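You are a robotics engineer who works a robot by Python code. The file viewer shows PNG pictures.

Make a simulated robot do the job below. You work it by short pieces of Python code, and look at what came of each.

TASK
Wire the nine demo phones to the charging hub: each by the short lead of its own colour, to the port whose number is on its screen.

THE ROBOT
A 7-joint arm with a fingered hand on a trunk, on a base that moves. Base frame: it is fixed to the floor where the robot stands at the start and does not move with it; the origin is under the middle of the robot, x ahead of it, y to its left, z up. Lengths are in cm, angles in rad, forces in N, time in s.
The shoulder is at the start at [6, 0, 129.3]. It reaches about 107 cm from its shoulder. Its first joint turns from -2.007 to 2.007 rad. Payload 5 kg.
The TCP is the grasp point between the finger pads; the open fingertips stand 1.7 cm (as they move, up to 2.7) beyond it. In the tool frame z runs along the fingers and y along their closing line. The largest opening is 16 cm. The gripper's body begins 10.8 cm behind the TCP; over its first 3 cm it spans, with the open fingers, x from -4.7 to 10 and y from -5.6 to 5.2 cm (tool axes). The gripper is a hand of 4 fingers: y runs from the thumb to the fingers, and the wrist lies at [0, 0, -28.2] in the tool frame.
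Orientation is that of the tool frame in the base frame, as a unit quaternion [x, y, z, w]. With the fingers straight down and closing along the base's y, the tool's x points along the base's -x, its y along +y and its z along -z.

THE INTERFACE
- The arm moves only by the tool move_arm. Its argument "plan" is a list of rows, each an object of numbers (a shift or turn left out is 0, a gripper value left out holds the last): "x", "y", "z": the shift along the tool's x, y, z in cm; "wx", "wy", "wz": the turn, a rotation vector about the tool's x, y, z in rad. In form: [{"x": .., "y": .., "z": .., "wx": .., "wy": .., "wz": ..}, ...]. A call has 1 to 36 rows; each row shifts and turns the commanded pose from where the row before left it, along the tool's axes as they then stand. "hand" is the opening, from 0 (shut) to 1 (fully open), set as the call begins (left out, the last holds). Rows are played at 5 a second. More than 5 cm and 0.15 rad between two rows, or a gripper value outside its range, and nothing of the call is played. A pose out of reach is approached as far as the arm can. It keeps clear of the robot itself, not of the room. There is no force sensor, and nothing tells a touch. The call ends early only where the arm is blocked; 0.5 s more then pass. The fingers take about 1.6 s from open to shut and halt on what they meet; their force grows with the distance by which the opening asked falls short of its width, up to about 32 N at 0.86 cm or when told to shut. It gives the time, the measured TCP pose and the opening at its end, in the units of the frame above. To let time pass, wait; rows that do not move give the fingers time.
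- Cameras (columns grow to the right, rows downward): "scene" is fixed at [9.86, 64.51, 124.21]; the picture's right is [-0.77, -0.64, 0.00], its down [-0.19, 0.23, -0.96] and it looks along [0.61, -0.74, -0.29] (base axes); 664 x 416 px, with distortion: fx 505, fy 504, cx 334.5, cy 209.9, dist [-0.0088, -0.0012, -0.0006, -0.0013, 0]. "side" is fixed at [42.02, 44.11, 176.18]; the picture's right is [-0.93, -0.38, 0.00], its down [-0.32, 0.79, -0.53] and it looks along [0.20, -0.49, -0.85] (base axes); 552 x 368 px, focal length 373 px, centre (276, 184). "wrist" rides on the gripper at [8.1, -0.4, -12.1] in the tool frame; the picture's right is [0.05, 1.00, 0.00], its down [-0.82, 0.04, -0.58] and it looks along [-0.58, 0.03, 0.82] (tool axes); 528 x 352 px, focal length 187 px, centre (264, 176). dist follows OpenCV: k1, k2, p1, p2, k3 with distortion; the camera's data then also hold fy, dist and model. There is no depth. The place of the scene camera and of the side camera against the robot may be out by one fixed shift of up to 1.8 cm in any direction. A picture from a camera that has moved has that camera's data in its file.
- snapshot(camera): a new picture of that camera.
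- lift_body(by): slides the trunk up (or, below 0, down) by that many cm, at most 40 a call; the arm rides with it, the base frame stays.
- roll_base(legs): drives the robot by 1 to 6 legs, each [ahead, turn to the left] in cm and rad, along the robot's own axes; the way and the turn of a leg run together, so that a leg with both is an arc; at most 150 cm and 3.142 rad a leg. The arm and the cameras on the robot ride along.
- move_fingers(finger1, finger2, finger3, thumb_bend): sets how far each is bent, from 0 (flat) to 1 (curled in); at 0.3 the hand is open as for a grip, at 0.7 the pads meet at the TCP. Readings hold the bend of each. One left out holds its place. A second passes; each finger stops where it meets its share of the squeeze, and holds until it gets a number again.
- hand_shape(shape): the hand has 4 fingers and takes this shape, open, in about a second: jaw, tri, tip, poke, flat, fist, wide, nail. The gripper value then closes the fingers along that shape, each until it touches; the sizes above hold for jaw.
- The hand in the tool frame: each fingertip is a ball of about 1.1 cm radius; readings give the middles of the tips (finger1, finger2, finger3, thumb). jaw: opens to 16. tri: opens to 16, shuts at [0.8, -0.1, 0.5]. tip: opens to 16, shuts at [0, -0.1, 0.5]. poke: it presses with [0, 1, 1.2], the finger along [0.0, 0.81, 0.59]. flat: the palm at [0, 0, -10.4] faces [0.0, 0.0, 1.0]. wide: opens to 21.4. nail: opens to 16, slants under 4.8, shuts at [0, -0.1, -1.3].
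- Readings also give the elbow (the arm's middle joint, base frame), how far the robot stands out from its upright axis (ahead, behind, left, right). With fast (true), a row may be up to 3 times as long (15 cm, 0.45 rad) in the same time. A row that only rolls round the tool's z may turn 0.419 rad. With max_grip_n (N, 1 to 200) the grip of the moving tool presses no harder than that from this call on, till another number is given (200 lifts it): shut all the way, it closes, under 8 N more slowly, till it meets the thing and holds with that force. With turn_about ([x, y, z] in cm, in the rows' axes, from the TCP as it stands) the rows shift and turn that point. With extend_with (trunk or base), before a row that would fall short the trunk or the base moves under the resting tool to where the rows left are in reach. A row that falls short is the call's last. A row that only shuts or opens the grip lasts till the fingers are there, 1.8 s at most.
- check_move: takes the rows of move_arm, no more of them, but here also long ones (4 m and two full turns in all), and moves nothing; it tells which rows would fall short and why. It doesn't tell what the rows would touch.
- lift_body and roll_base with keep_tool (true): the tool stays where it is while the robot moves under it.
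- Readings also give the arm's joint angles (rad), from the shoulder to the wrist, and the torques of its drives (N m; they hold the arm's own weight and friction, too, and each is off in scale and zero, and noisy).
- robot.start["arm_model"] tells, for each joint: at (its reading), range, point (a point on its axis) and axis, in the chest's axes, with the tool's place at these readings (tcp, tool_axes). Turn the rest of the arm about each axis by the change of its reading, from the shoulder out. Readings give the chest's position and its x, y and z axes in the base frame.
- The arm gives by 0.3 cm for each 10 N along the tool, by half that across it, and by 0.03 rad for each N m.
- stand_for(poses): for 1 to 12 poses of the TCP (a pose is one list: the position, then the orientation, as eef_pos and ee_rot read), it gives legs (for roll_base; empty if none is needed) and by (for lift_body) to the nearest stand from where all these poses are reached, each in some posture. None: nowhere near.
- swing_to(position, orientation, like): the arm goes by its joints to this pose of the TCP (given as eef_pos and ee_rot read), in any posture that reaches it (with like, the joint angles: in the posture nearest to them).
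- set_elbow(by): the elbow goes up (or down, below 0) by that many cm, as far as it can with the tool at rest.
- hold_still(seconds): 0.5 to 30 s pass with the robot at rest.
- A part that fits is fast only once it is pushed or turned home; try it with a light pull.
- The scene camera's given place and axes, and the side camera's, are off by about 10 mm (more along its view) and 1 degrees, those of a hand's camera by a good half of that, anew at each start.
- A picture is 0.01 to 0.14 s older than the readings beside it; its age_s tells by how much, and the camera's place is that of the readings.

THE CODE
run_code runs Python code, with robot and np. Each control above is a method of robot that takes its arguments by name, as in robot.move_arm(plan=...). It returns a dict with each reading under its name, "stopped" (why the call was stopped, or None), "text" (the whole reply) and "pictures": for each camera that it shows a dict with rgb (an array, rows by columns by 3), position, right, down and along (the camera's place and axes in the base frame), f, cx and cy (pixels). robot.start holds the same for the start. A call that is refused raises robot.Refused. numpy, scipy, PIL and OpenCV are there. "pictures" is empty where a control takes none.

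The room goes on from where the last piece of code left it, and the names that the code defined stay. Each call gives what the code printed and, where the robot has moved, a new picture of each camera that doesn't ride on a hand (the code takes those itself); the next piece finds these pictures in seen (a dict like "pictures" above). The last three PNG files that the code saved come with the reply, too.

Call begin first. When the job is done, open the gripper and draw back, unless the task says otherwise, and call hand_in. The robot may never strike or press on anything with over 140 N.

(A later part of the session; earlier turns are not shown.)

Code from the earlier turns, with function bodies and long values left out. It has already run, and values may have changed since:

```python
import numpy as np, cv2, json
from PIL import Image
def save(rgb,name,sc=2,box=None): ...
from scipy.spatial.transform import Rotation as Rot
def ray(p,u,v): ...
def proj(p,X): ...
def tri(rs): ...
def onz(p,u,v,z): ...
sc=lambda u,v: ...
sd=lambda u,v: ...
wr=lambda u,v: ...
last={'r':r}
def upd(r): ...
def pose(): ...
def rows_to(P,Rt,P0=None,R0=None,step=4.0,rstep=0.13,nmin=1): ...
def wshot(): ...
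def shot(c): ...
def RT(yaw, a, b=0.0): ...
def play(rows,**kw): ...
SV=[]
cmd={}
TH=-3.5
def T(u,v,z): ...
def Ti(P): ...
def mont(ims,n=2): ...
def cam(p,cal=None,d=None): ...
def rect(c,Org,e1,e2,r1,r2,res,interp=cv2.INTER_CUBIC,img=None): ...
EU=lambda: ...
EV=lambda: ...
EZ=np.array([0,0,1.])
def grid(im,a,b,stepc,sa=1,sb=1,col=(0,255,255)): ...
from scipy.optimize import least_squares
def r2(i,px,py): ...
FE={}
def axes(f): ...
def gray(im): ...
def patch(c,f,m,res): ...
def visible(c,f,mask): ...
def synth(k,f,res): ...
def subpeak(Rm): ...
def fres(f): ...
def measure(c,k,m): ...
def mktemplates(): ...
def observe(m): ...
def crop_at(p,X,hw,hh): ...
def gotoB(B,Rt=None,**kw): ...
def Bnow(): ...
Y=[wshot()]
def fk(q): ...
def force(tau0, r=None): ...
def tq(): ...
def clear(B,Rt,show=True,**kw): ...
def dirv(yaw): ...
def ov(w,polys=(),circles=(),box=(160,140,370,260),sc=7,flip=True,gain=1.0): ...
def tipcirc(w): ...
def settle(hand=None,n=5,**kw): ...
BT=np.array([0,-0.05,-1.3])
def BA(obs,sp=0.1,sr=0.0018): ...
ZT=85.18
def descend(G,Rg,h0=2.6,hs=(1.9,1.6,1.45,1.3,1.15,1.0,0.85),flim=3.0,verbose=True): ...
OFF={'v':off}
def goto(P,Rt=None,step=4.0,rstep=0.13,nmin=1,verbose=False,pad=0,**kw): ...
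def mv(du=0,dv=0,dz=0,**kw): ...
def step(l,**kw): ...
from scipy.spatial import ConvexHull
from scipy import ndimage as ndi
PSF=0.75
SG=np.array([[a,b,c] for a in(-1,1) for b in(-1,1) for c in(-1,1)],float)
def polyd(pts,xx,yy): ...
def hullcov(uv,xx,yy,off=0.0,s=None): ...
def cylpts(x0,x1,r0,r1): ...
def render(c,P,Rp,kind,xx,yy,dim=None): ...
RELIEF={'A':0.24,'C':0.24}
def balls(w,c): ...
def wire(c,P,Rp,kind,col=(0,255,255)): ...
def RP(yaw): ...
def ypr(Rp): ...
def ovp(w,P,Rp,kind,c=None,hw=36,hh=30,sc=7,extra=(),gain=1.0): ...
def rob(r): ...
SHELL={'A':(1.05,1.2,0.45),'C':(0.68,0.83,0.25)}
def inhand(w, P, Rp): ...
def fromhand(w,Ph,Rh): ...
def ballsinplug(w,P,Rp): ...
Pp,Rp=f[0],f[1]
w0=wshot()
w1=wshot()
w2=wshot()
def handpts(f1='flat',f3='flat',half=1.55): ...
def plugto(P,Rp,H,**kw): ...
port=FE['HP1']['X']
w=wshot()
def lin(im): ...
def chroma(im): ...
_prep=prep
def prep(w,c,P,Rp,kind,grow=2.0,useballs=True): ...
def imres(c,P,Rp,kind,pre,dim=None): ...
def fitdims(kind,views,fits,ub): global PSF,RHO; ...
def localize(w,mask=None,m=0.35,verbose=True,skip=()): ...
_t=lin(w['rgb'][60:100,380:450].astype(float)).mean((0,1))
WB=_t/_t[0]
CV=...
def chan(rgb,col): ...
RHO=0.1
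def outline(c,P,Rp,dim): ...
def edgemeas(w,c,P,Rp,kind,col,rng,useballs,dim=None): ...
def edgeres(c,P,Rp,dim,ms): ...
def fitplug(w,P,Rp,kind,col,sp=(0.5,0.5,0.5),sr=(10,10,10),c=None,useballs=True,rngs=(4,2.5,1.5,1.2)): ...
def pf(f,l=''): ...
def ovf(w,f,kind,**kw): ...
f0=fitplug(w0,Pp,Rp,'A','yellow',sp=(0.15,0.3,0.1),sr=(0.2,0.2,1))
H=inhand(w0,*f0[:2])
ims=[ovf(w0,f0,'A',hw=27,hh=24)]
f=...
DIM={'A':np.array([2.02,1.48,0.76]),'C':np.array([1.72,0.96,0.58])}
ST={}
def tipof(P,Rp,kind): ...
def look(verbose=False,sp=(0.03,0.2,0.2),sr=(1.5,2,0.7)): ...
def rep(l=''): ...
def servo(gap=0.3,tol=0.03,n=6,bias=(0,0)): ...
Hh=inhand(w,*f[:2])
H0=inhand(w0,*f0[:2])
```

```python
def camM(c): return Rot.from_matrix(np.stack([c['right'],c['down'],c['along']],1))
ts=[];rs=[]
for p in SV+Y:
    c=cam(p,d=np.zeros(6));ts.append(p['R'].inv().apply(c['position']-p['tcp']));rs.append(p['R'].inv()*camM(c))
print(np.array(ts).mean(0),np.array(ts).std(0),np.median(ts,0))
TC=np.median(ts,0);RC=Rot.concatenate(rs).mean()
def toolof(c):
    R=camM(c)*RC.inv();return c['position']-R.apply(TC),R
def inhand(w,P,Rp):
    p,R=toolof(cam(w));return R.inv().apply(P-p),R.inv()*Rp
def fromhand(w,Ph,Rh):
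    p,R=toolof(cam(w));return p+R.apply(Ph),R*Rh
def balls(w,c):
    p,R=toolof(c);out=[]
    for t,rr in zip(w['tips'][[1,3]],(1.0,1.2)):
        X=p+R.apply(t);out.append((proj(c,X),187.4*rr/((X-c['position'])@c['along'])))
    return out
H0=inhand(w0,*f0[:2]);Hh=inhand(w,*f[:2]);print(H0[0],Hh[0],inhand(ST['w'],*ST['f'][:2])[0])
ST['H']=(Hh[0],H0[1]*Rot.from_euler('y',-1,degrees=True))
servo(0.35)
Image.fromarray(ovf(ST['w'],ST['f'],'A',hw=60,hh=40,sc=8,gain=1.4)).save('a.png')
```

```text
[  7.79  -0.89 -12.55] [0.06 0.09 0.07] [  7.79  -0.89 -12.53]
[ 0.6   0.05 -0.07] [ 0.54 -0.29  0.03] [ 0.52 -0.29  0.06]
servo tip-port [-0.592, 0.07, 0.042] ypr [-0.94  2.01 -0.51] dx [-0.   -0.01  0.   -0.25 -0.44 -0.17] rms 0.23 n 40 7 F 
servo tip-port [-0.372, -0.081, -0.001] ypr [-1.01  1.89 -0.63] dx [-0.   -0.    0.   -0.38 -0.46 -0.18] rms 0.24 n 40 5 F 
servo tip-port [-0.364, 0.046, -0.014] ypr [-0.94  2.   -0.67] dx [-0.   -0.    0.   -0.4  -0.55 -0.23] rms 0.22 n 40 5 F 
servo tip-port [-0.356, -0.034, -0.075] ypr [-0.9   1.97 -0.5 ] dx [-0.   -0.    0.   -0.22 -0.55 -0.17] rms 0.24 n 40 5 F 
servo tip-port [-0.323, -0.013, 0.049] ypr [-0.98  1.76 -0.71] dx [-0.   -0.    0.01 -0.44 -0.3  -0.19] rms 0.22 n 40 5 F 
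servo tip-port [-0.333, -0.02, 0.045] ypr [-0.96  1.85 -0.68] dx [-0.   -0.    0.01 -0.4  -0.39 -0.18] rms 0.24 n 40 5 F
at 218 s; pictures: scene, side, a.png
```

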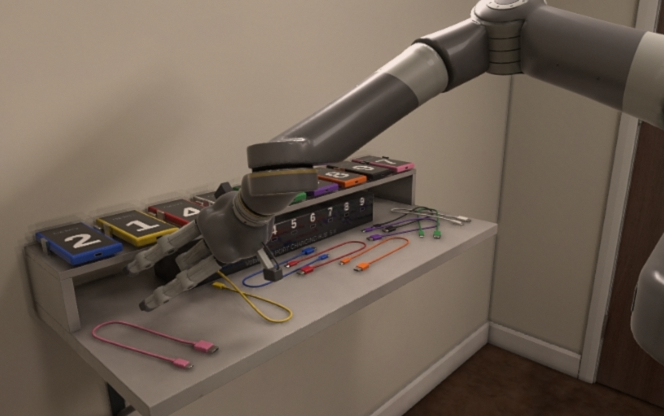

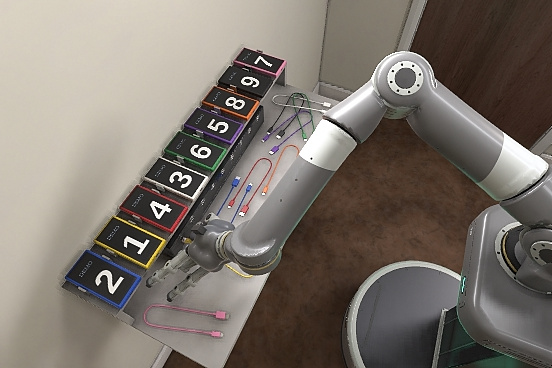

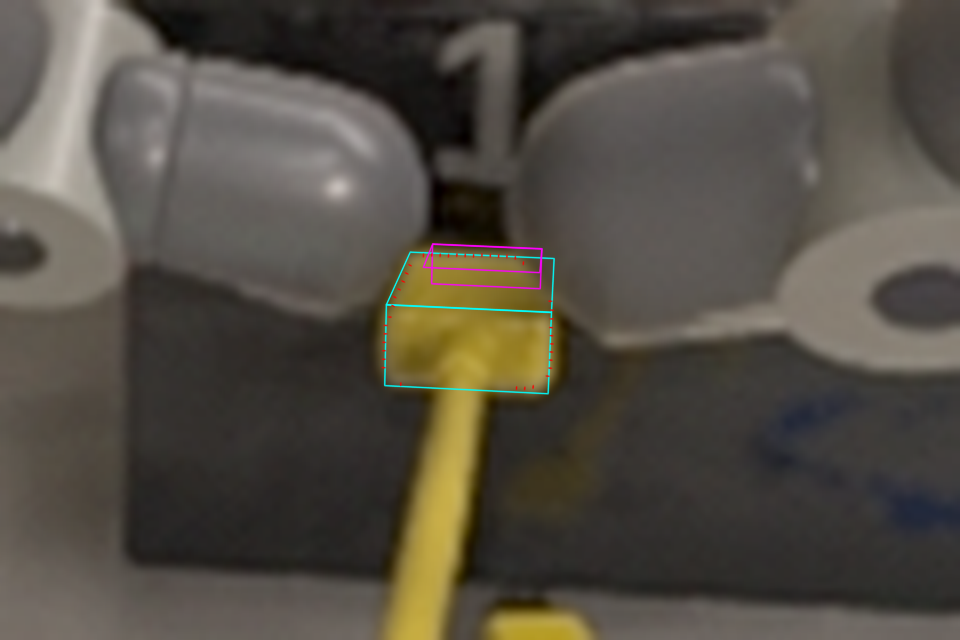

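```python
look();rep();ST['t0']=tq()
for i in range(9):
    e=ST['e']
    corr=-0.5*e[1:] if e[0]<-0.05 else np.zeros(2)
    mv(0.2,*corr);look();rep(i)
    if force(ST['t0'])[0]>9: break
print(last['r']['fingertips'])
Image.fromarray(ovf(ST['w'],ST['f'],'A',hw=60,hh=40,sc=8,gain=1.4)).save('a.png')
```

```text
tip-port [-0.322, -0.01, -0.003] ypr [-0.97  1.95 -0.54] dx [-0.   -0.    0.   -0.26 -0.5  -0.19] rms 0.23 n 40 5 F 
0 tip-port [-0.205, 0.006, 0.023] ypr [-0.9   2.42 -0.06] dx [-0.   -0.    0.01  0.2  -0.96 -0.14] rms 0.26 n 40 5 F [-0.08 -0.18  0.35]
1 tip-port [-0.135, -0.015, 0.034] ypr [-1.    4.08  0.45] dx [-0.   -0.01  0.03  0.72 -2.62 -0.18] rms 0.31 n 42 5 F [ 5.37  2.05 -2.79]
2 tip-port [0.145, 0.017, -0.011] ypr [-1.13  3.53 -0.32] dx [-0.    0.02 -0.01 -0.09 -2.05 -0.24] rms 0.31 n 42 4 F [ 2.87  0.92 -1.82]
3 tip-port [0.35, -0.021, -0.024] ypr [-1.2   5.62 -0.19] dx [-0.01  0.01 -0.08  0.03 -4.16 -0.42] rms 0.43 n 45 4 F [ 3.96  1.53 -2.18]
4 tip-port [0.55, -0.023, -0.162] ypr [-1.05  0.88 -0.62] dx [-0.01  0.01 -0.07 -0.35  0.62 -0.32] rms 0.51 n 40 4 F [ 4.09  1.95 -1.63]
5 tip-port [0.69, -0.005, -0.166] ypr [-1.25  1.69 -0.24] dx [-0.01  0.01 -0.11  0.   -0.21 -0.4 ] rms 0.47 n 35 4 F [ 3.68  0.96 -1.51]
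6 tip-port [0.764, 0.006, -0.217] ypr [-1.23  1.21 -1.12] dx [-0.01  0.02 -0.14 -0.86  0.28 -0.56] rms 0.48 n 34 4 F [ 3.92  0.78 -0.7 ]
7 tip-port [0.959, 0.005, -0.27] ypr [-0.95  0.82 -0.28] dx [-0.01  0.02 -0.18  0.14  0.67 -0.51] rms 0.48 n 40 4 F [5.58 2.5  1.45]
8 tip-port [1.075, 0.0, -0.329] ypr [-0.68  0.66 -0.65] dx [-0.01  0.   -0.2  -0.01  0.87 -0.41] rms 0.46 n 33 4 F [6.61 1.42 1.6 ]
[[2.99, 12.63, -1.59], [-0.02, 1.22, -1.18], [-2.98, 12.54, -1.61], [0.02, -1.81, -1.37]]
at 224 s; pictures: scene, side, a.png
```

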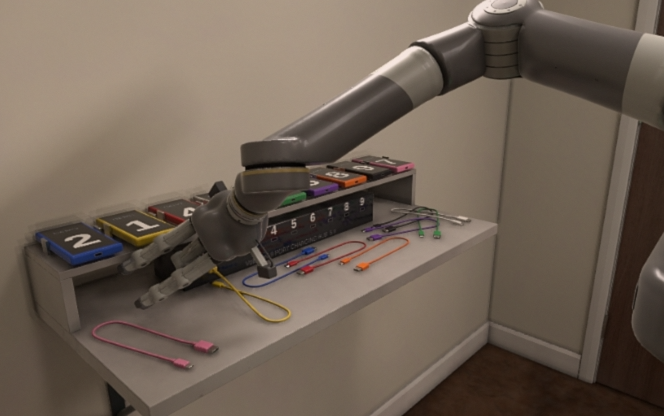

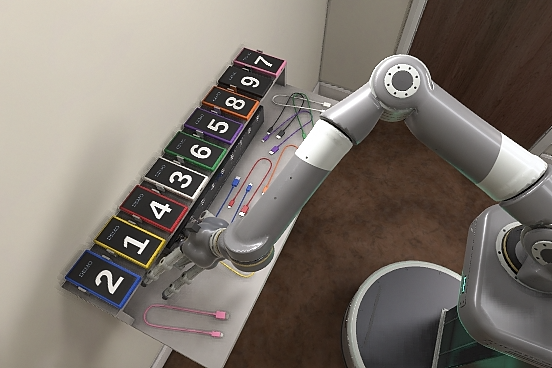

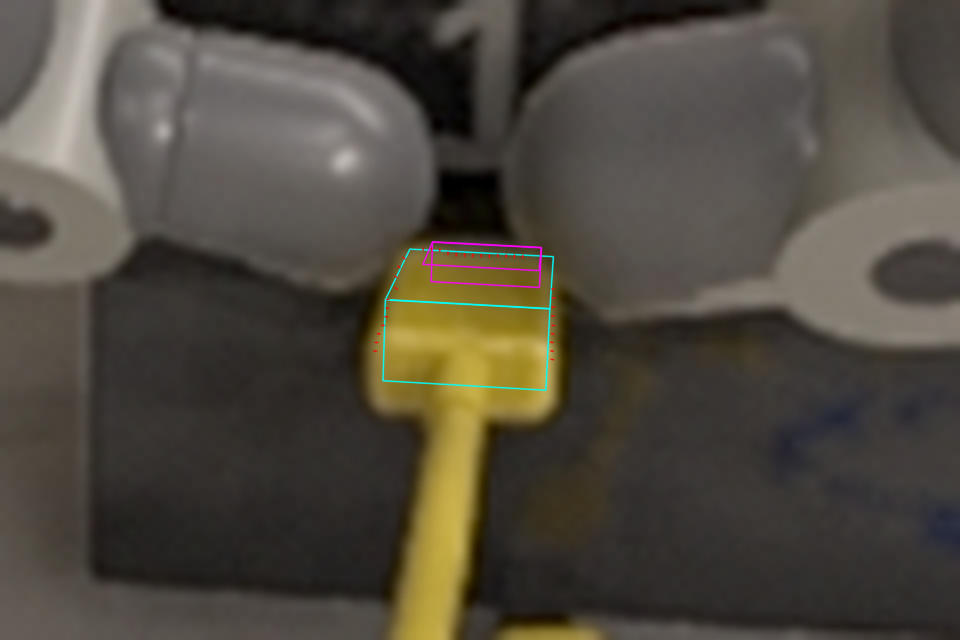

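```python
w=ST['w'];P,Rq=fromhand(w,*ST['H'])
f=fitplug(w,P-1.0*EU(),Rq,'A','yellow',sp=(0.6,0.2,0.2),sr=(1.5,3,1));pf(f);print(Ti(tipof(*f[:2],'A'))-Ti(ST['port']));print(ballsinplug(w,*f[:2]))
ims=[ovf(w,f,'A',hw=50,hh=36,sc=7,gain=1.4)]
Hs=inhand(w,*f[:2])
mv(-0.5,pad=1);print(force(ST['t0']))
mv(-1.0,step=0.5,pad=1);print(force(ST['t0']),last['r']['fingertips'])
w=wshot();localize(w,skip=('HP1',));f=fitplug(w,*fromhand(w,*Hs),'A','yellow',sp=(0.6,0.2,0.2),sr=(1.5,5,1));pf(f);print(Ti(tipof(*f[:2],'A'))-Ti(ST['port']))
ims.append(ovf(w,f,'A',hw=50,hh=36,sc=7,gain=1.4))
Image.fromarray(mont(ims)).save('a.png')
```

```text
[-0.78 18.28 88.78] [-0.41  6.17 -0.68] rms 0.24 n 49 dx [-0.05 -0.03 -0.05 -0.04 -4.64 -0.2 ]
[ 0.01 -0.02  0.02]
[[ 0.69  1.55  1.22]
 [ 0.57 -1.48  1.35]]
[0.85 0.43 2.04]
[ 1.71  0.55 -1.8 ] [[2.95, 12.66, -1.62], [0.0, 1.07, -1.19], [-3.03, 12.81, -1.79], [0.02, -1.81, -1.37]]
loc ['HP3', 'Pred', 'H4', 'HP4', 'HP5'] rms 0.08 d [-0.18  0.01  0.03] [-0.07  0.01 -0.08]
 [-2.01 18.4  88.81] [-1.4   8.43 -0.29] rms 0.22 n 54 dx [-0.08  0.02 -0.01 -0.07 -2.36 -0.39]
[-1.23  0.06  0.13]
at 226 s; pictures: scene, side, a.png
```

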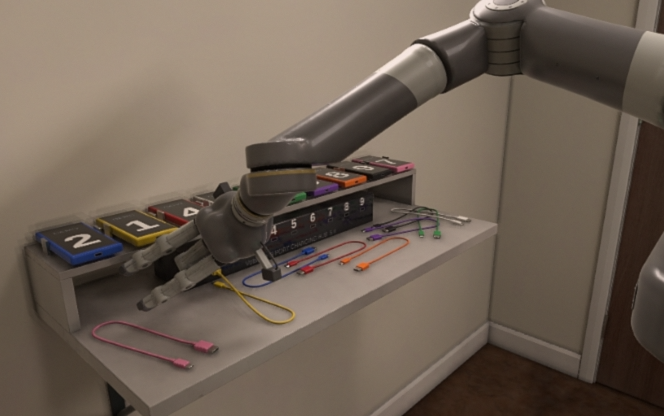

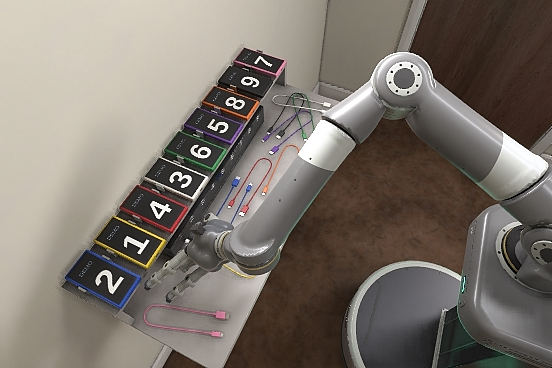

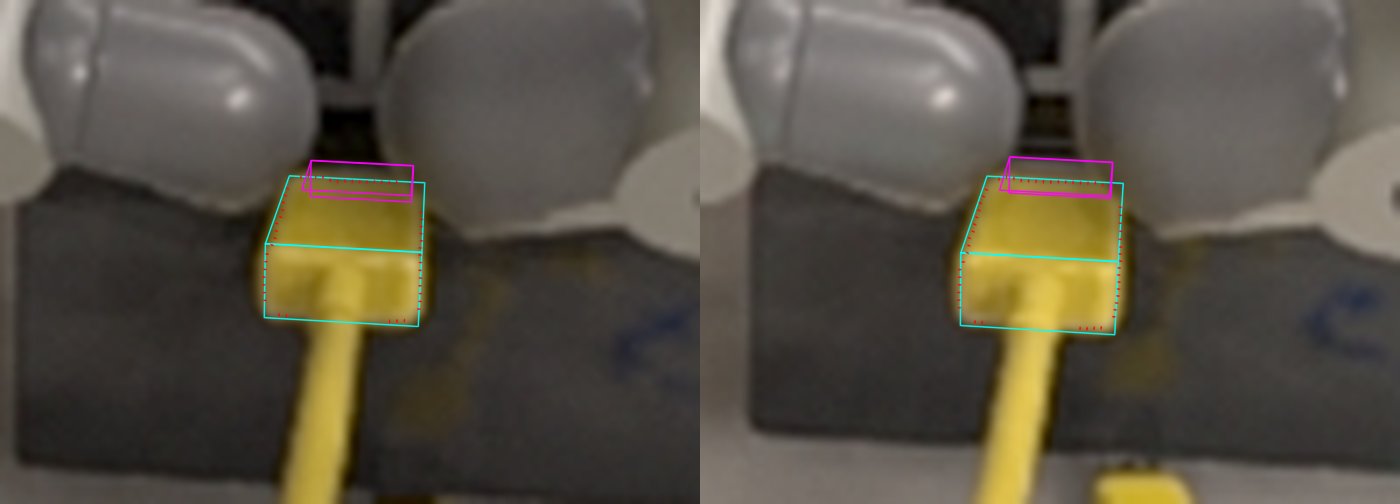

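```python
Hs=inhand(w,*f[:2])
def toolto(P,Rt,H,**kw): return goto(np.array(P)-Rt.apply(H[0])-OFF['v'],Rt,**kw)
toolto(T(-6,18.5,89.2),RT(TH,45),Hs,step=1.5)
toolto(T(-13.5,20,89.2),RT(TH+75,45),Hs,step=1.5,rstep=0.07)
toolto(T(-14,22,ZT+0.9),RT(TH+85,44),Hs,step=1.0,rstep=0.07,pad=1)
w=wshot();f=fitplug(w,*fromhand(w,*Hs),'A','yellow',sp=(0.3,0.2,0.2),sr=(1.5,5,1));pf(f)
r=settle(0.17);print(r['fingertips'])
mv(dz=4,step=1.5);gotoB(T(-14,20,ZT+6),RT(TH+85,10),pad=1)
w=wshot();save(w['rgb'][::-1,::-1],'a.png',2.5)
ims=[ov(Y[2],box=(20,110,120,200),sc=7,gain=1.5),ov(SV[7],box=(140,40,240,130),sc=7,gain=1.3)]
Image.fromarray(mont(ims)).save('b.png')
```

```text
[-13.98  21.81  86.12] [83.38  7.75 -0.09] rms 0.31 n 53 dx [-0.31  0.01  0.13 -0.42 -0.87 -0.32]
[[3.06, 12.35, -1.32], [-0.02, 2.46, -1.18], [-3.02, 12.53, -1.47], [0.01, -2.56, -1.36]]
at 238 s; pictures: scene, side, a.png, b.png
```

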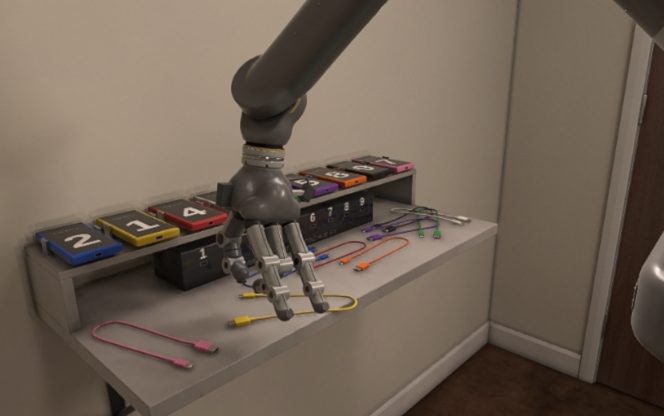

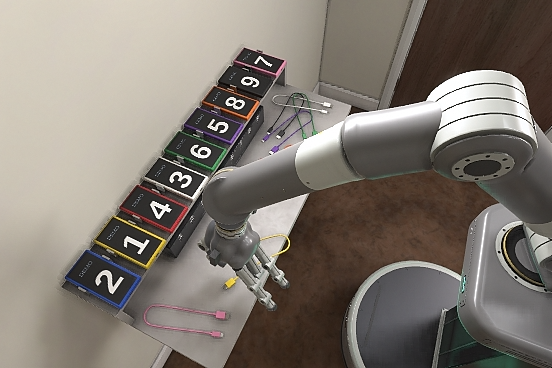

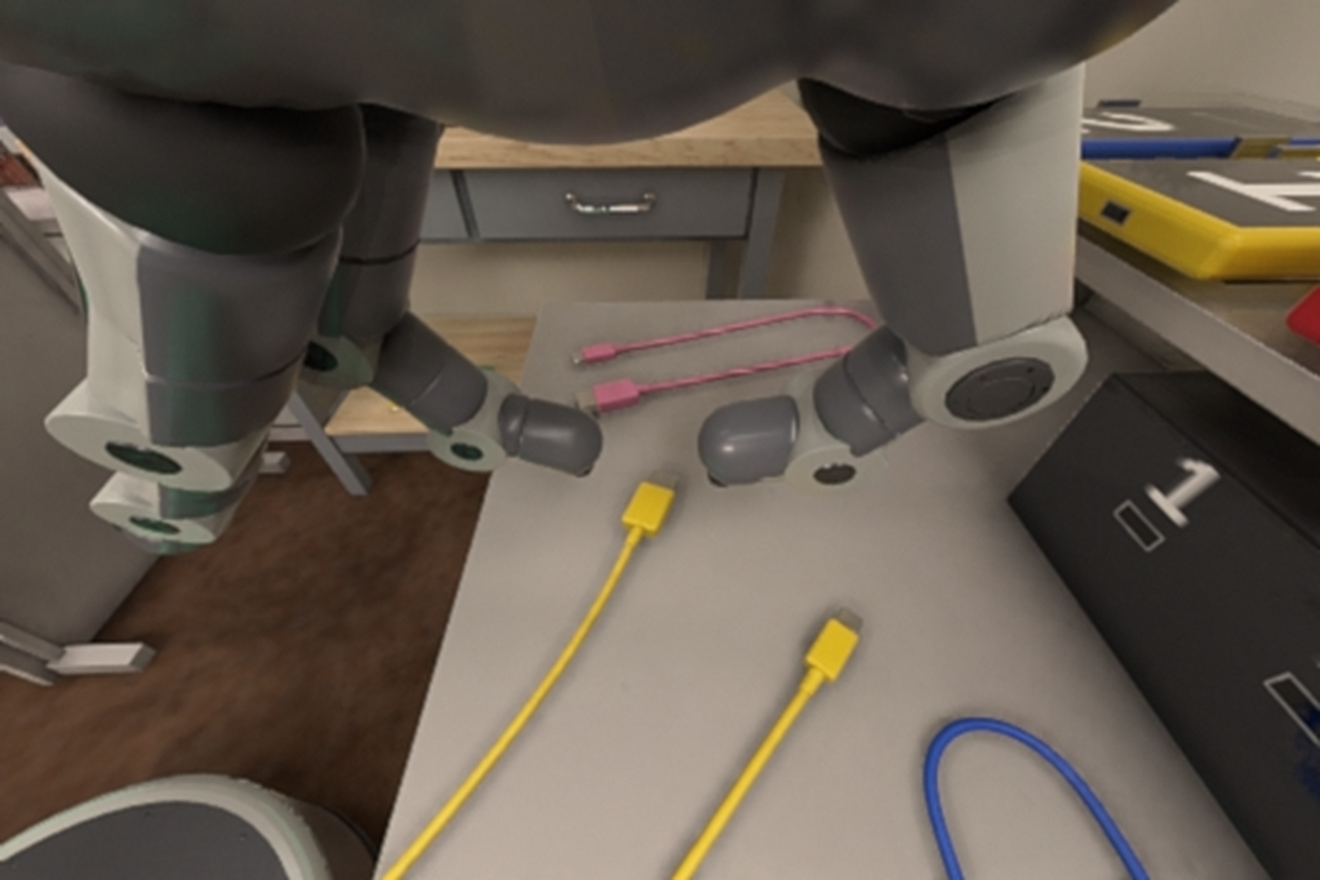

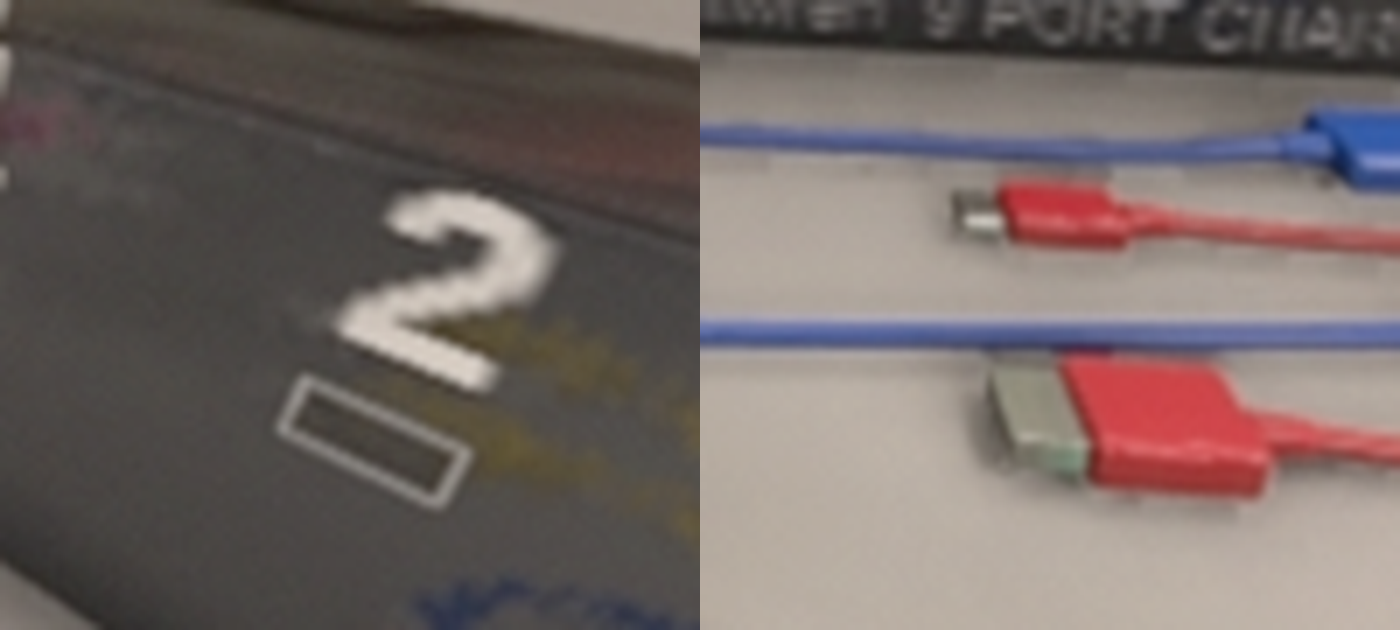

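```python
def flatfit(w,u,v,yaw,kind,col,sp=0.6,sy=12,useballs=True,rngs=(6,4,2.5,1.5,1.2)):
    return fitplug(w,T(u,v,ZT+DIM[kind][2]/2),RP(yaw),kind,col,sp=(sp,sp,0.005),sr=(0.05,0.05,sy),useballs=useballs,rngs=rngs)
def px2t(w,x,y,sc=2.5,z=0.6,flip=True):
    u,v=x/sc,y/sc
    if flip: u,v=528-u,352-v
    return Ti(onz(cam(w),u,v,ZT+z))
def guess(w,rear,front,sc=2.5):
    a,b=px2t(w,*rear,sc=sc),px2t(w,*front,sc=sc);m=(a+b)/2;return m[0],m[1],np.degrees(np.arctan2(b[1]-a[1],b[0]-a[0]))
localize(w)
g=guess(w,(641,527),(658,486));print(g)
f=flatfit(w,*g,'A','yellow');pf(f)
def pickA(f,col,a=42,back=1.55,hs=(1.8,1.5,1.3),kind='A',hand=0.0,grip=32,b=0,lat=0.12):
    Pp,Rp=f[0],f[1];yaw=ypr(Rp)[0]
    G=Pp-back*dirv(yaw)+lat*dirv(yaw+90);Rg=RT(TH+yaw,a,b)
    t0,h=descend(G,Rg,hs=hs)
    w0=wshot();localize(w0,verbose=False)
    f0=fitplug(w0,Pp,Rp,kind,col,sp=(0.1,0.3,0.15),sr=(0.2,0.2,0.5));pf(f0,'open');print(ballsinplug(w0,*f0[:2]))
    return w0,f0,t0
w0,f0,t0=pickA(f,'yellow')
Image.fromarray(ovf(w0,f0,'A',hw=60,hh=36,sc=7,gain=1.3)).save('a.png')
```

```text
no features
(np.float64(-14.063131015849638), np.float64(22.152562176097774), np.float64(70.64365759082216))
 [-14.14  22.13  85.56] [69.65  0.    0.  ] rms 0.78 n 49 dx [-0.05  0.07 -0.    0.   -0.   -0.99]
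1.8 [ 0.07 -0.14  1.85] [-0.74  0.33  0.59] [-0.02, 2.46, -1.18] [0.01, -2.56, -1.36]
1.5 [ 0.06 -0.    1.66] [-0.26  0.19  1.52] [-0.02, 2.46, -1.18] [0.01, -2.56, -1.36]
1.3 [-0.03  0.03  1.43] [-0.32 -0.19  1.58] [-0.02, 2.46, -1.18] [0.01, -2.56, -1.36]
open [-13.87  22.04  85.44] [69.71 -0.05  0.  ] rms 0.38 n 40 dx [ 0.01 -0.29 -0.12  0.    0.05  0.05]
[[-1.34  2.7   1.11]
 [-1.52 -2.32  1.24]]
at 242 s; pictures: scene, side, a.png
```

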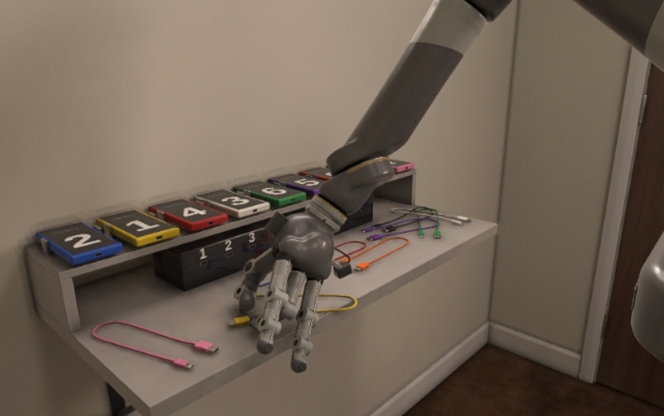

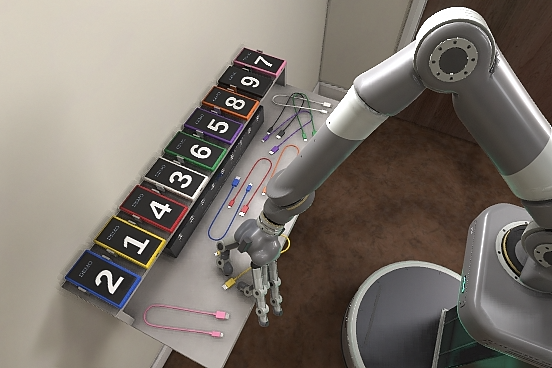

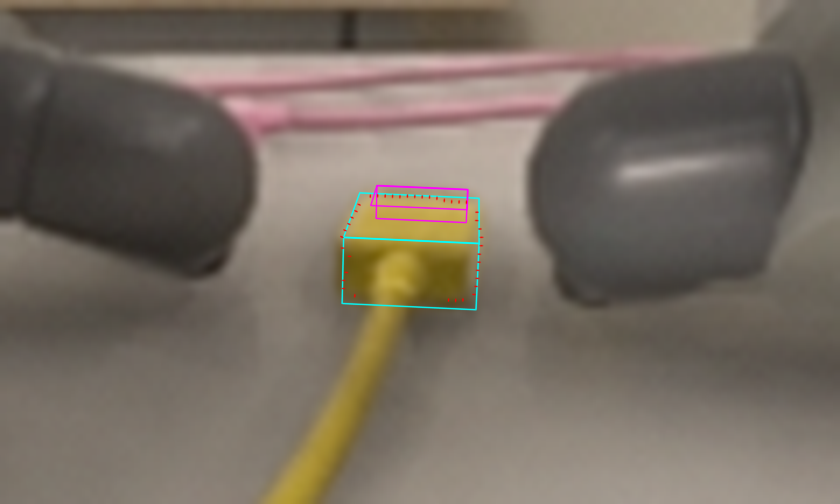

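```python
yaw=ypr(f0[1])[0]
goto(cmd['P']-0.1*dirv(yaw)+0.08*dirv(yaw+90)-0.18*EZ);print(force(t0))
w0=wshot();f0=fitplug(w0,f0[0],f0[1],'A','yellow',sp=(0.1,0.3,0.15),sr=(0.2,0.2,3));pf(f0,'open');print(ballsinplug(w0,*f0[:2]))
r=settle(0.0,max_grip_n=32);print(r['fingertips'],r['gripper_width'],r['bend'],force(t0))
w1=wshot()
mv(dz=2.4,step=0.8,pad=2);r=last['r'];print(r['fingertips'],r['gripper_width'])
w2=wshot()
H=inhand(w0,*f0[:2]);ims=[ovf(w0,f0,'A')]
for x in (w1,w2):
    P,Rq=fromhand(x,*H);f=fitplug(x,P,Rq,'A','yellow',sp=(0.1,0.3,0.3),sr=(4,8,2));pf(f);print(ballsinplug(x,*f[:2]));ims.append(ovf(x,f,'A'))
Image.fromarray(mont(ims,3)).save('a.png')
```

```text
[-1.67 -0.95  2.25]
open [-14.07  22.13  85.41] [70.19 -0.04  0.01] rms 0.41 n 41 dx [ 0.01  0.22 -0.04  0.01 -0.01  0.48]
[[-1.25  2.72  0.91]
 [-1.45 -2.3   1.04]]
[[3.01, 10.15, 0.25], [0.0, 1.13, -1.05], [-3.02, 9.44, 0.35], [-0.02, -1.79, -1.34]] 0.42 [0.19, 0.73, 0.26, 0.58] [-2.47 -0.18 -2.17]
[[3.03, 10.67, -0.12], [0.0, 1.13, -1.05], [-2.99, 9.26, 0.53], [-0.02, -1.79, -1.34]] 0.42
 [-14.07  21.97  85.38] [70.28 -0.97 -1.2 ] rms 0.18 n 15 dx [-0.01  0.02  0.01 -1.14  0.93  0.13]
[[-1.19  1.36  0.81]
 [-1.42 -1.56  0.98]]
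 [-14.13  22.01  87.77] [70.07  0.93  1.1 ] rms 0.17 n 16 dx [-0.02  0.01 -0.02  1.09 -0.95 -0.05]
[[-1.16  1.4   0.82]
 [-1.37 -1.51  1.12]]
at 250 s; pictures: scene, side, a.png
```

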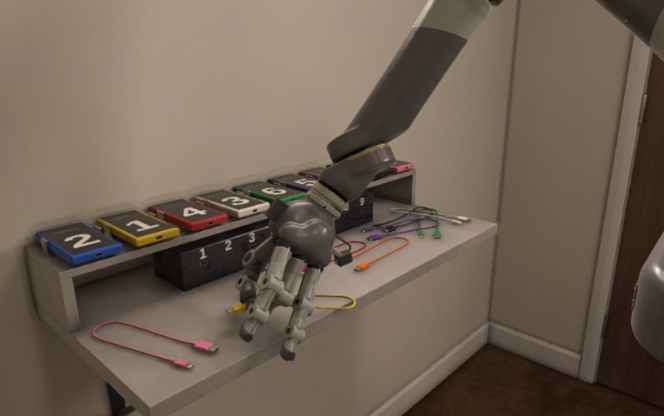

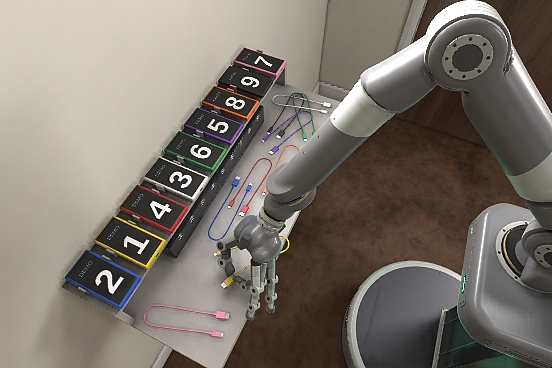

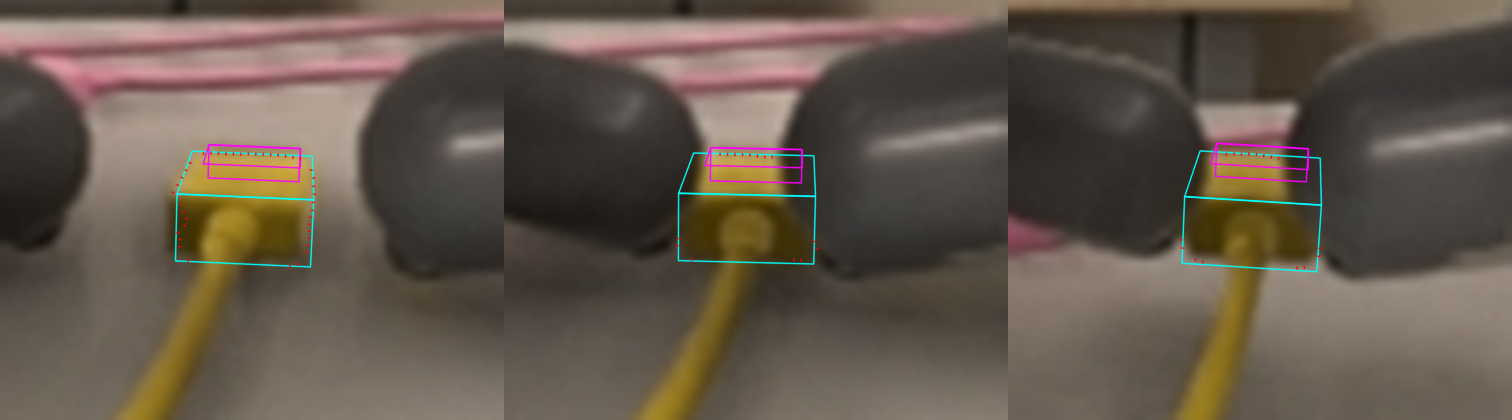

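```python
H=inhand(w2,*f[:2]);print(H[0],(RT(TH,42)*H[1]).as_euler('ZYX',degrees=True)-[TH,0,0])
def Hrot(a): return RT(0,a).inv()
H=(H[0],Hrot(42))
r=upd(robot.move_fingers(finger1=0.0,finger3=0.0));r=upd(robot.hold_still(seconds=1));print(r['fingertips'],r['bend'])
mv(dz=1.5)
plugto(T(-9,19,89.4),RP(35),H,step=2,rstep=0.08)
plugto(T(-3.0,18.3,89.0),RP(0),H,step=2,rstep=0.08,pad=2,verbose=True)
Rt=RP(0)*H[1].inv();clear(port-1.0*EU()-Rt.apply(H[0]-BT),Rt)
ST['H']=H;ST.pop('t0',None)
look(True,sp=(0.03,0.2,0.2),sr=(1,3,0.2));rep()
def look(verbose=False,sp=(0.03,0.2,0.2),sr=(1,2,0.2)):
    w=wshot();n=localize(w,verbose=verbose,skip=ST.get('skip',()))
    f=fitplug(w,*fromhand(w,*ST['H']),ST['kind'],ST['col'],sp=sp,sr=sr,rngs=(2.5,1.5,1.2))
    e=Ti(tipof(f[0],f[1],ST['kind']))-Ti(ST['port'])
    ST.update(w=w,f=f,e=e,nloc=n)
    return w,f,e
def servo(gap=0.3,tol=0.04,n=6,bias=(0,0),g=0.7):
    for i in range(n):
        w,f,e=look();rep('servo')
        d=np.array([-gap,bias[0],bias[1]])-e
        if abs(d[0])<0.15 and np.abs(d[1:]).max()<tol: return True
        k=1 if np.abs(d[1:]).max()>0.2 else g
        mv(d[0] if abs(d[0])>0.08 else 0,k*d[1],k*d[2],step=1.0,pad=1)
    return False
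servo(0.5)
Image.fromarray(ovf(ST['w'],ST['f'],'A',hw=50,hh=36,sc=10,gain=1.4)).save('a.png')
```

```text
[-0.33 -0.24  0.37] [ 0.67 -0.94  1.27]
[[3.04, 11.75, -0.76], [0.0, 1.13, -1.05], [-3.0, 12.67, -1.59], [-0.02, -1.79, -1.34]] [0.07, 0.73, 0.0, 0.58]
at [-3.61 18.59 88.98] err [-0.07  0.19  0.23] rot err(deg) [-0.2  -0.09 -0.14] q [-0.806, 0.815, -0.525, 1.852, 0.325, -0.103, -1.239]
clear {'f3/shelf': 0.37, 'f3/phones': 0.84, 'thumb/hub': 1.23, 'f2/hub': 1.33}
loc ['Pyellow', 'HP3', 'Pred', 'H4', 'HP4', 'H5', 'HP5', 'Pgreen'] rms 0.09 d [-0.04  0.01  0.05] [-0.04  0.02 -0.04]
 tip-port [-2.366, -0.029, 0.139] ypr [-0.11  1.69 -0.21] dx [-0.   -0.04 -0.02  0.03 -1.62 -0.  ] rms 0.28 n 17 8 F 
servo tip-port [-2.366, -0.017, 0.132] ypr [-0.11  1.32 -0.21] dx [-0.   -0.03 -0.02  0.03 -1.25 -0.  ] rms 0.28 n 16 8 F 
servo tip-port [-0.431, 0.024, 0.055] ypr [-0.21  1.31 -0.2 ] dx [-0.   -0.02 -0.01  0.05 -1.24 -0.  ] rms 0.31 n 16 6 F 
servo tip-port [-0.425, -0.034, 0.072] ypr [-0.14  1.45 -0.22] dx [-0.   -0.02 -0.01  0.01 -1.33 -0.  ] rms 0.25 n 15 6 F 
servo tip-port [-0.383, -0.12, -0.006] ypr [-0.16  1.45 -0.24] dx [-0.   -0.02 -0.01  0.03 -1.25  0.  ] rms 0.25 n 15 6 F 
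servo tip-port [-0.457, -0.018, -0.011] ypr [-0.16  1.52 -0.21] dx [-0.   -0.04 -0.02  0.06 -1.36 -0.01] rms 0.33 n 17 6 F
at 261 s; pictures: scene, side, a.png
```

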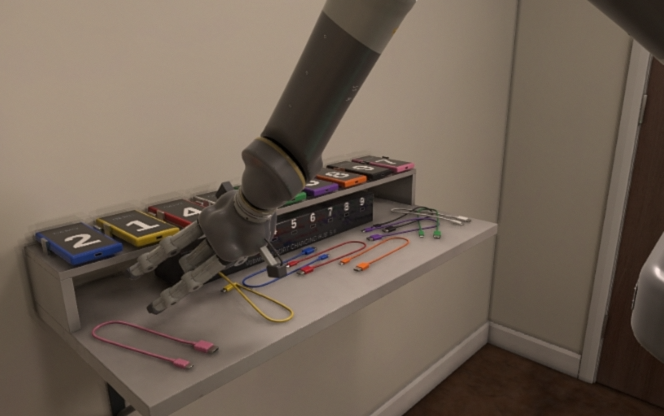

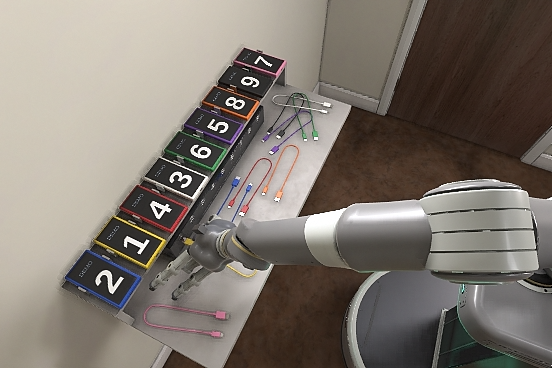

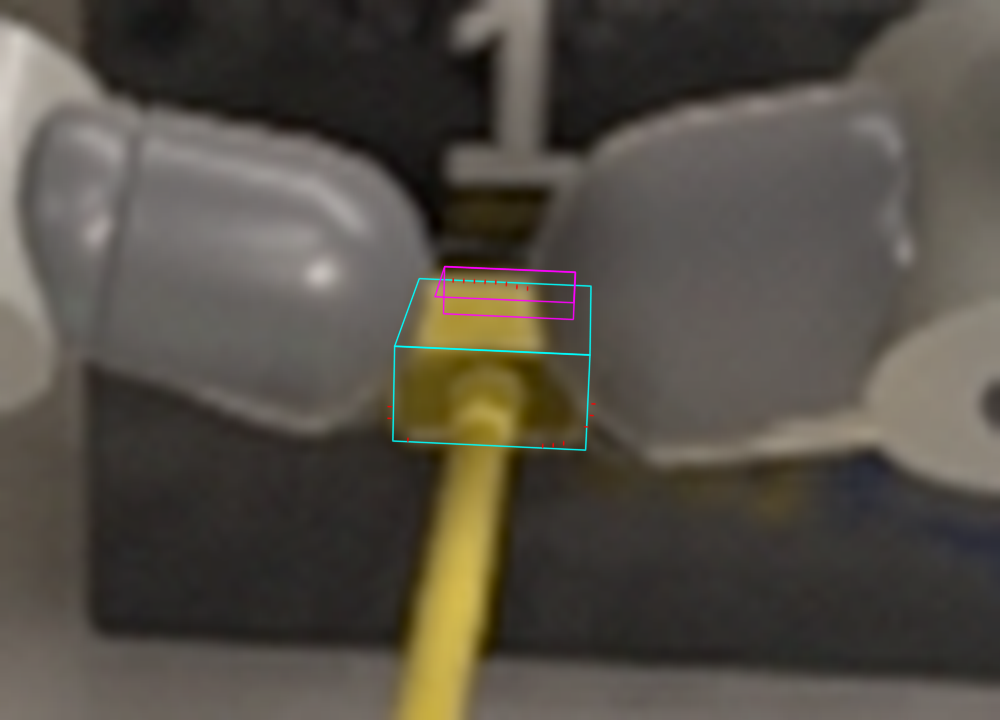

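```python
ST['t0']=tq();PW=[ST['w']]
for i in range(12):
    e=ST['e']
    corr=-0.5*e[1:] if e[0]<-0.15 else np.zeros(2)
    mv(0.15,*corr);look();rep(i);PW.append(ST['w'])
    if force(ST['t0'])[0]>13 or abs(ST['f'][2]['dx'][2])>0.09: break
print(last['r']['fingertips'])
Image.fromarray(mont([ov(x,box=(235,135,300,190),sc=6,gain=1.4) for x in PW[::2]+PW[-1:]],4)).save('a.png')
```

```text
0 tip-port [-0.375, -0.046, -0.003] ypr [-0.2   1.35 -0.22] dx [-0.   -0.03 -0.02  0.05 -1.18 -0.01] rms 0.29 n 17 6 F [-2.19 -0.66  1.18]
1 tip-port [-0.262, 0.025, 0.063] ypr [-0.21  1.82 -0.35] dx [-0.   -0.02  0.01 -0.07 -1.74 -0.  ] rms 0.3 n 16 6 F [-1.68 -1.07  2.2 ]
2 tip-port [-0.159, 0.076, 0.077] ypr [-0.24  3.84 -0.25] dx [-0.   -0.01  0.04  0.01 -3.78 -0.  ] rms 0.33 n 16 6 F [ 1.95 -0.53  0.49]
3 tip-port [-0.156, 0.058, 0.073] ypr [-0.21  3.93 -0.2 ] dx [-0.   -0.02  0.04  0.06 -3.88  0.  ] rms 0.33 n 16 6 F [ 1.19 -1.55  2.09]
4 tip-port [-0.041, 0.033, 0.01] ypr [-0.19  4.25 -0.15] dx [-0.   -0.01  0.06  0.13 -4.21 -0.  ] rms 0.33 n 16 6 F [ 1.31 -1.59  3.81]
5 tip-port [-0.008, 0.011, 0.046] ypr [-0.18  4.98 -0.02] dx [-0.01 -0.02  0.1   0.2  -5.05 -0.  ] rms 0.47 n 16 5 F [ 7.73 -0.99 -0.04]
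[[2.93, 11.81, -0.94], [0.0, 1.13, -1.05], [-3.0, 12.67, -1.59], [-0.02, -1.79, -1.34]]
at 264 s; pictures: scene, side, a.png
```

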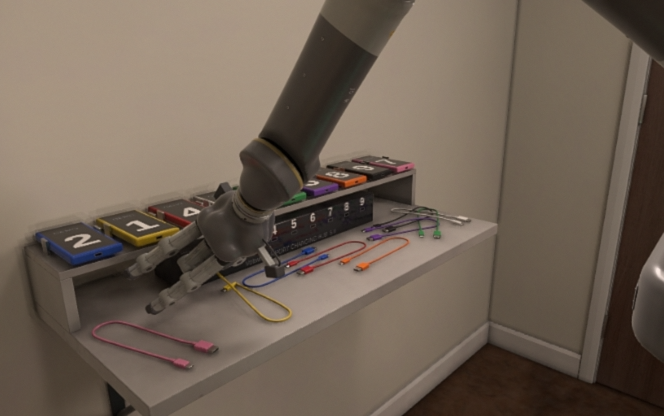

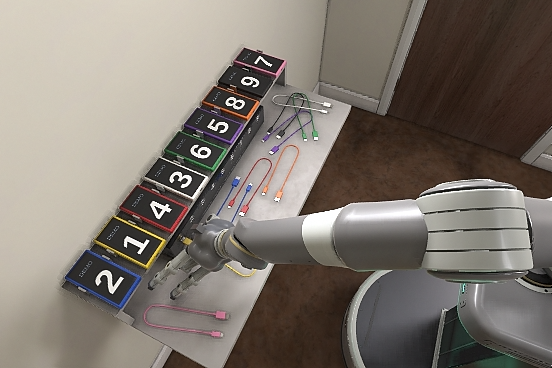

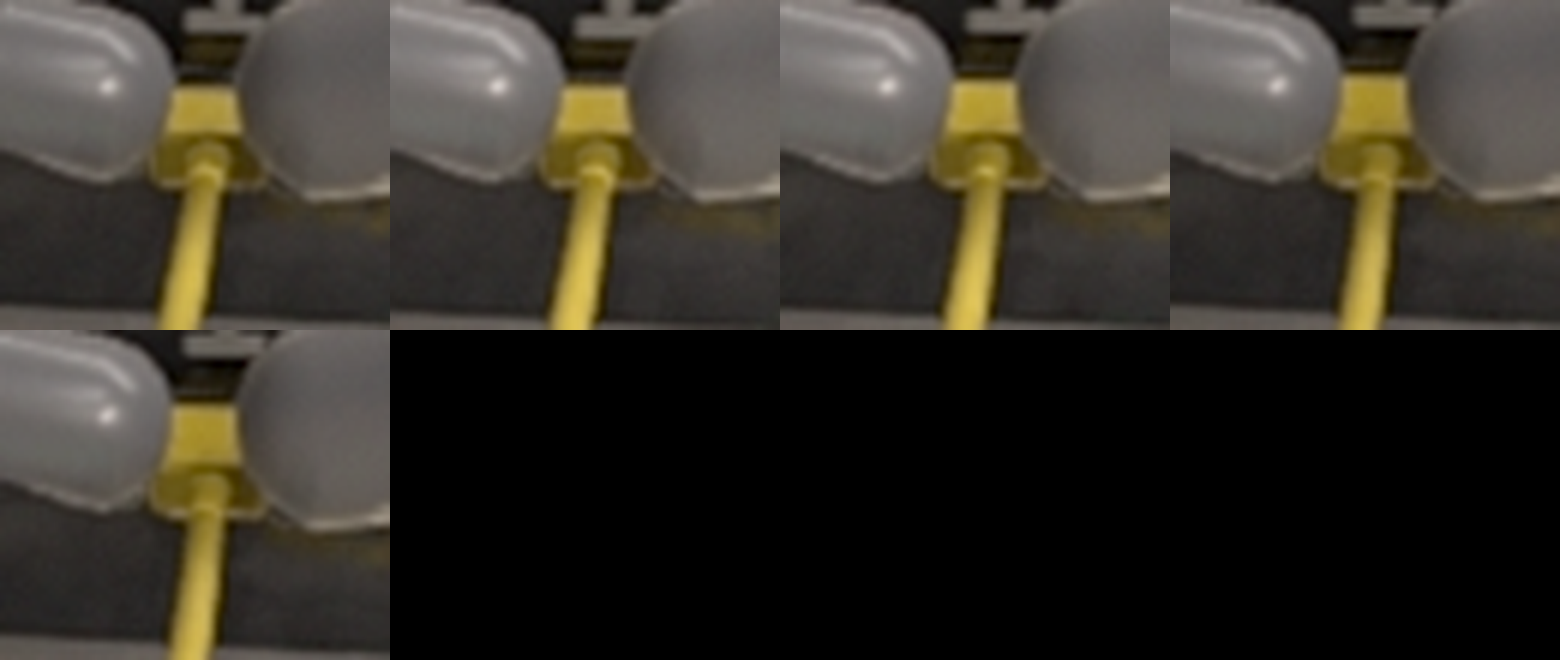

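```python
PW=[ST['w']]
mv(0,0,0.14);look(sr=(1,4,0.2));rep('up');PW.append(ST['w'])
for i in range(8):
    mv(0.15);look(sr=(1,4,0.2));rep(i);PW.append(ST['w'])
    if force(ST['t0'])[0]>18 or abs(ST['f'][2]['dx'][2])>0.2: break
print(last['r']['fingertips'])
Image.fromarray(mont([ov(x,box=(235,135,300,190),sc=6,gain=1.4) for x in PW],4)).save('a.png')
```

```text
up tip-port [0.056, 0.009, 0.08] ypr [-0.21  6.34 -0.29] dx [-0.   -0.01  0.04 -0.06 -6.4  -0.  ] rms 0.2 n 18 5 F [ 5.43 -0.21  2.56]
0 tip-port [0.114, -0.004, 0.098] ypr [-0.31  5.79 -0.28] dx [-0.   -0.01  0.04 -0.11 -5.81 -0.  ] rms 0.27 n 18 5 F [ 5.67 -1.1   3.23]
1 tip-port [0.268, 0.05, 0.078] ypr [-0.4   7.33  0.36] dx [-0.   -0.01 -0.05  0.28 -7.27 -0.  ] rms 0.25 n 20 5 F [ 6.62 -0.36  1.9 ]
2 tip-port [0.529, 0.004, -0.131] ypr [-0.31 -1.77  0.07] dx [-0.   -0.02 -0.03 -0.02  1.93 -0.  ] rms 0.47 n 15 5 F [ 5.31 -0.3   0.26]
3 tip-port [0.624, -0.014, -0.129] ypr [-0.26  0.23  0.07] dx [-0.   -0.04 -0.07  0.01 -0.03  0.  ] rms 0.35 n 14 5 F [ 7.03 -0.61  0.03]
4 tip-port [0.923, 0.029, -0.264] ypr [-0.26 -2.81  0.01] dx [-0.    0.02 -0.19 -0.08  2.98 -0.01] rms 0.35 n 23 4 F [ 6.32 -0.54  0.11]
5 tip-port [1.035, 0.011, -0.253] ypr [-0.21 -2.63  0.09] dx [-0.    0.02 -0.22 -0.01  2.7  -0.01] rms 0.37 n 23 4 F [ 5.15 -0.28 -0.07]
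[[2.93, 11.81, -0.94], [0.08, 1.33, -1.11], [-3.0, 12.67, -1.59], [-0.02, -1.79, -1.34]]
at 267 s; pictures: scene, side, a.png
```

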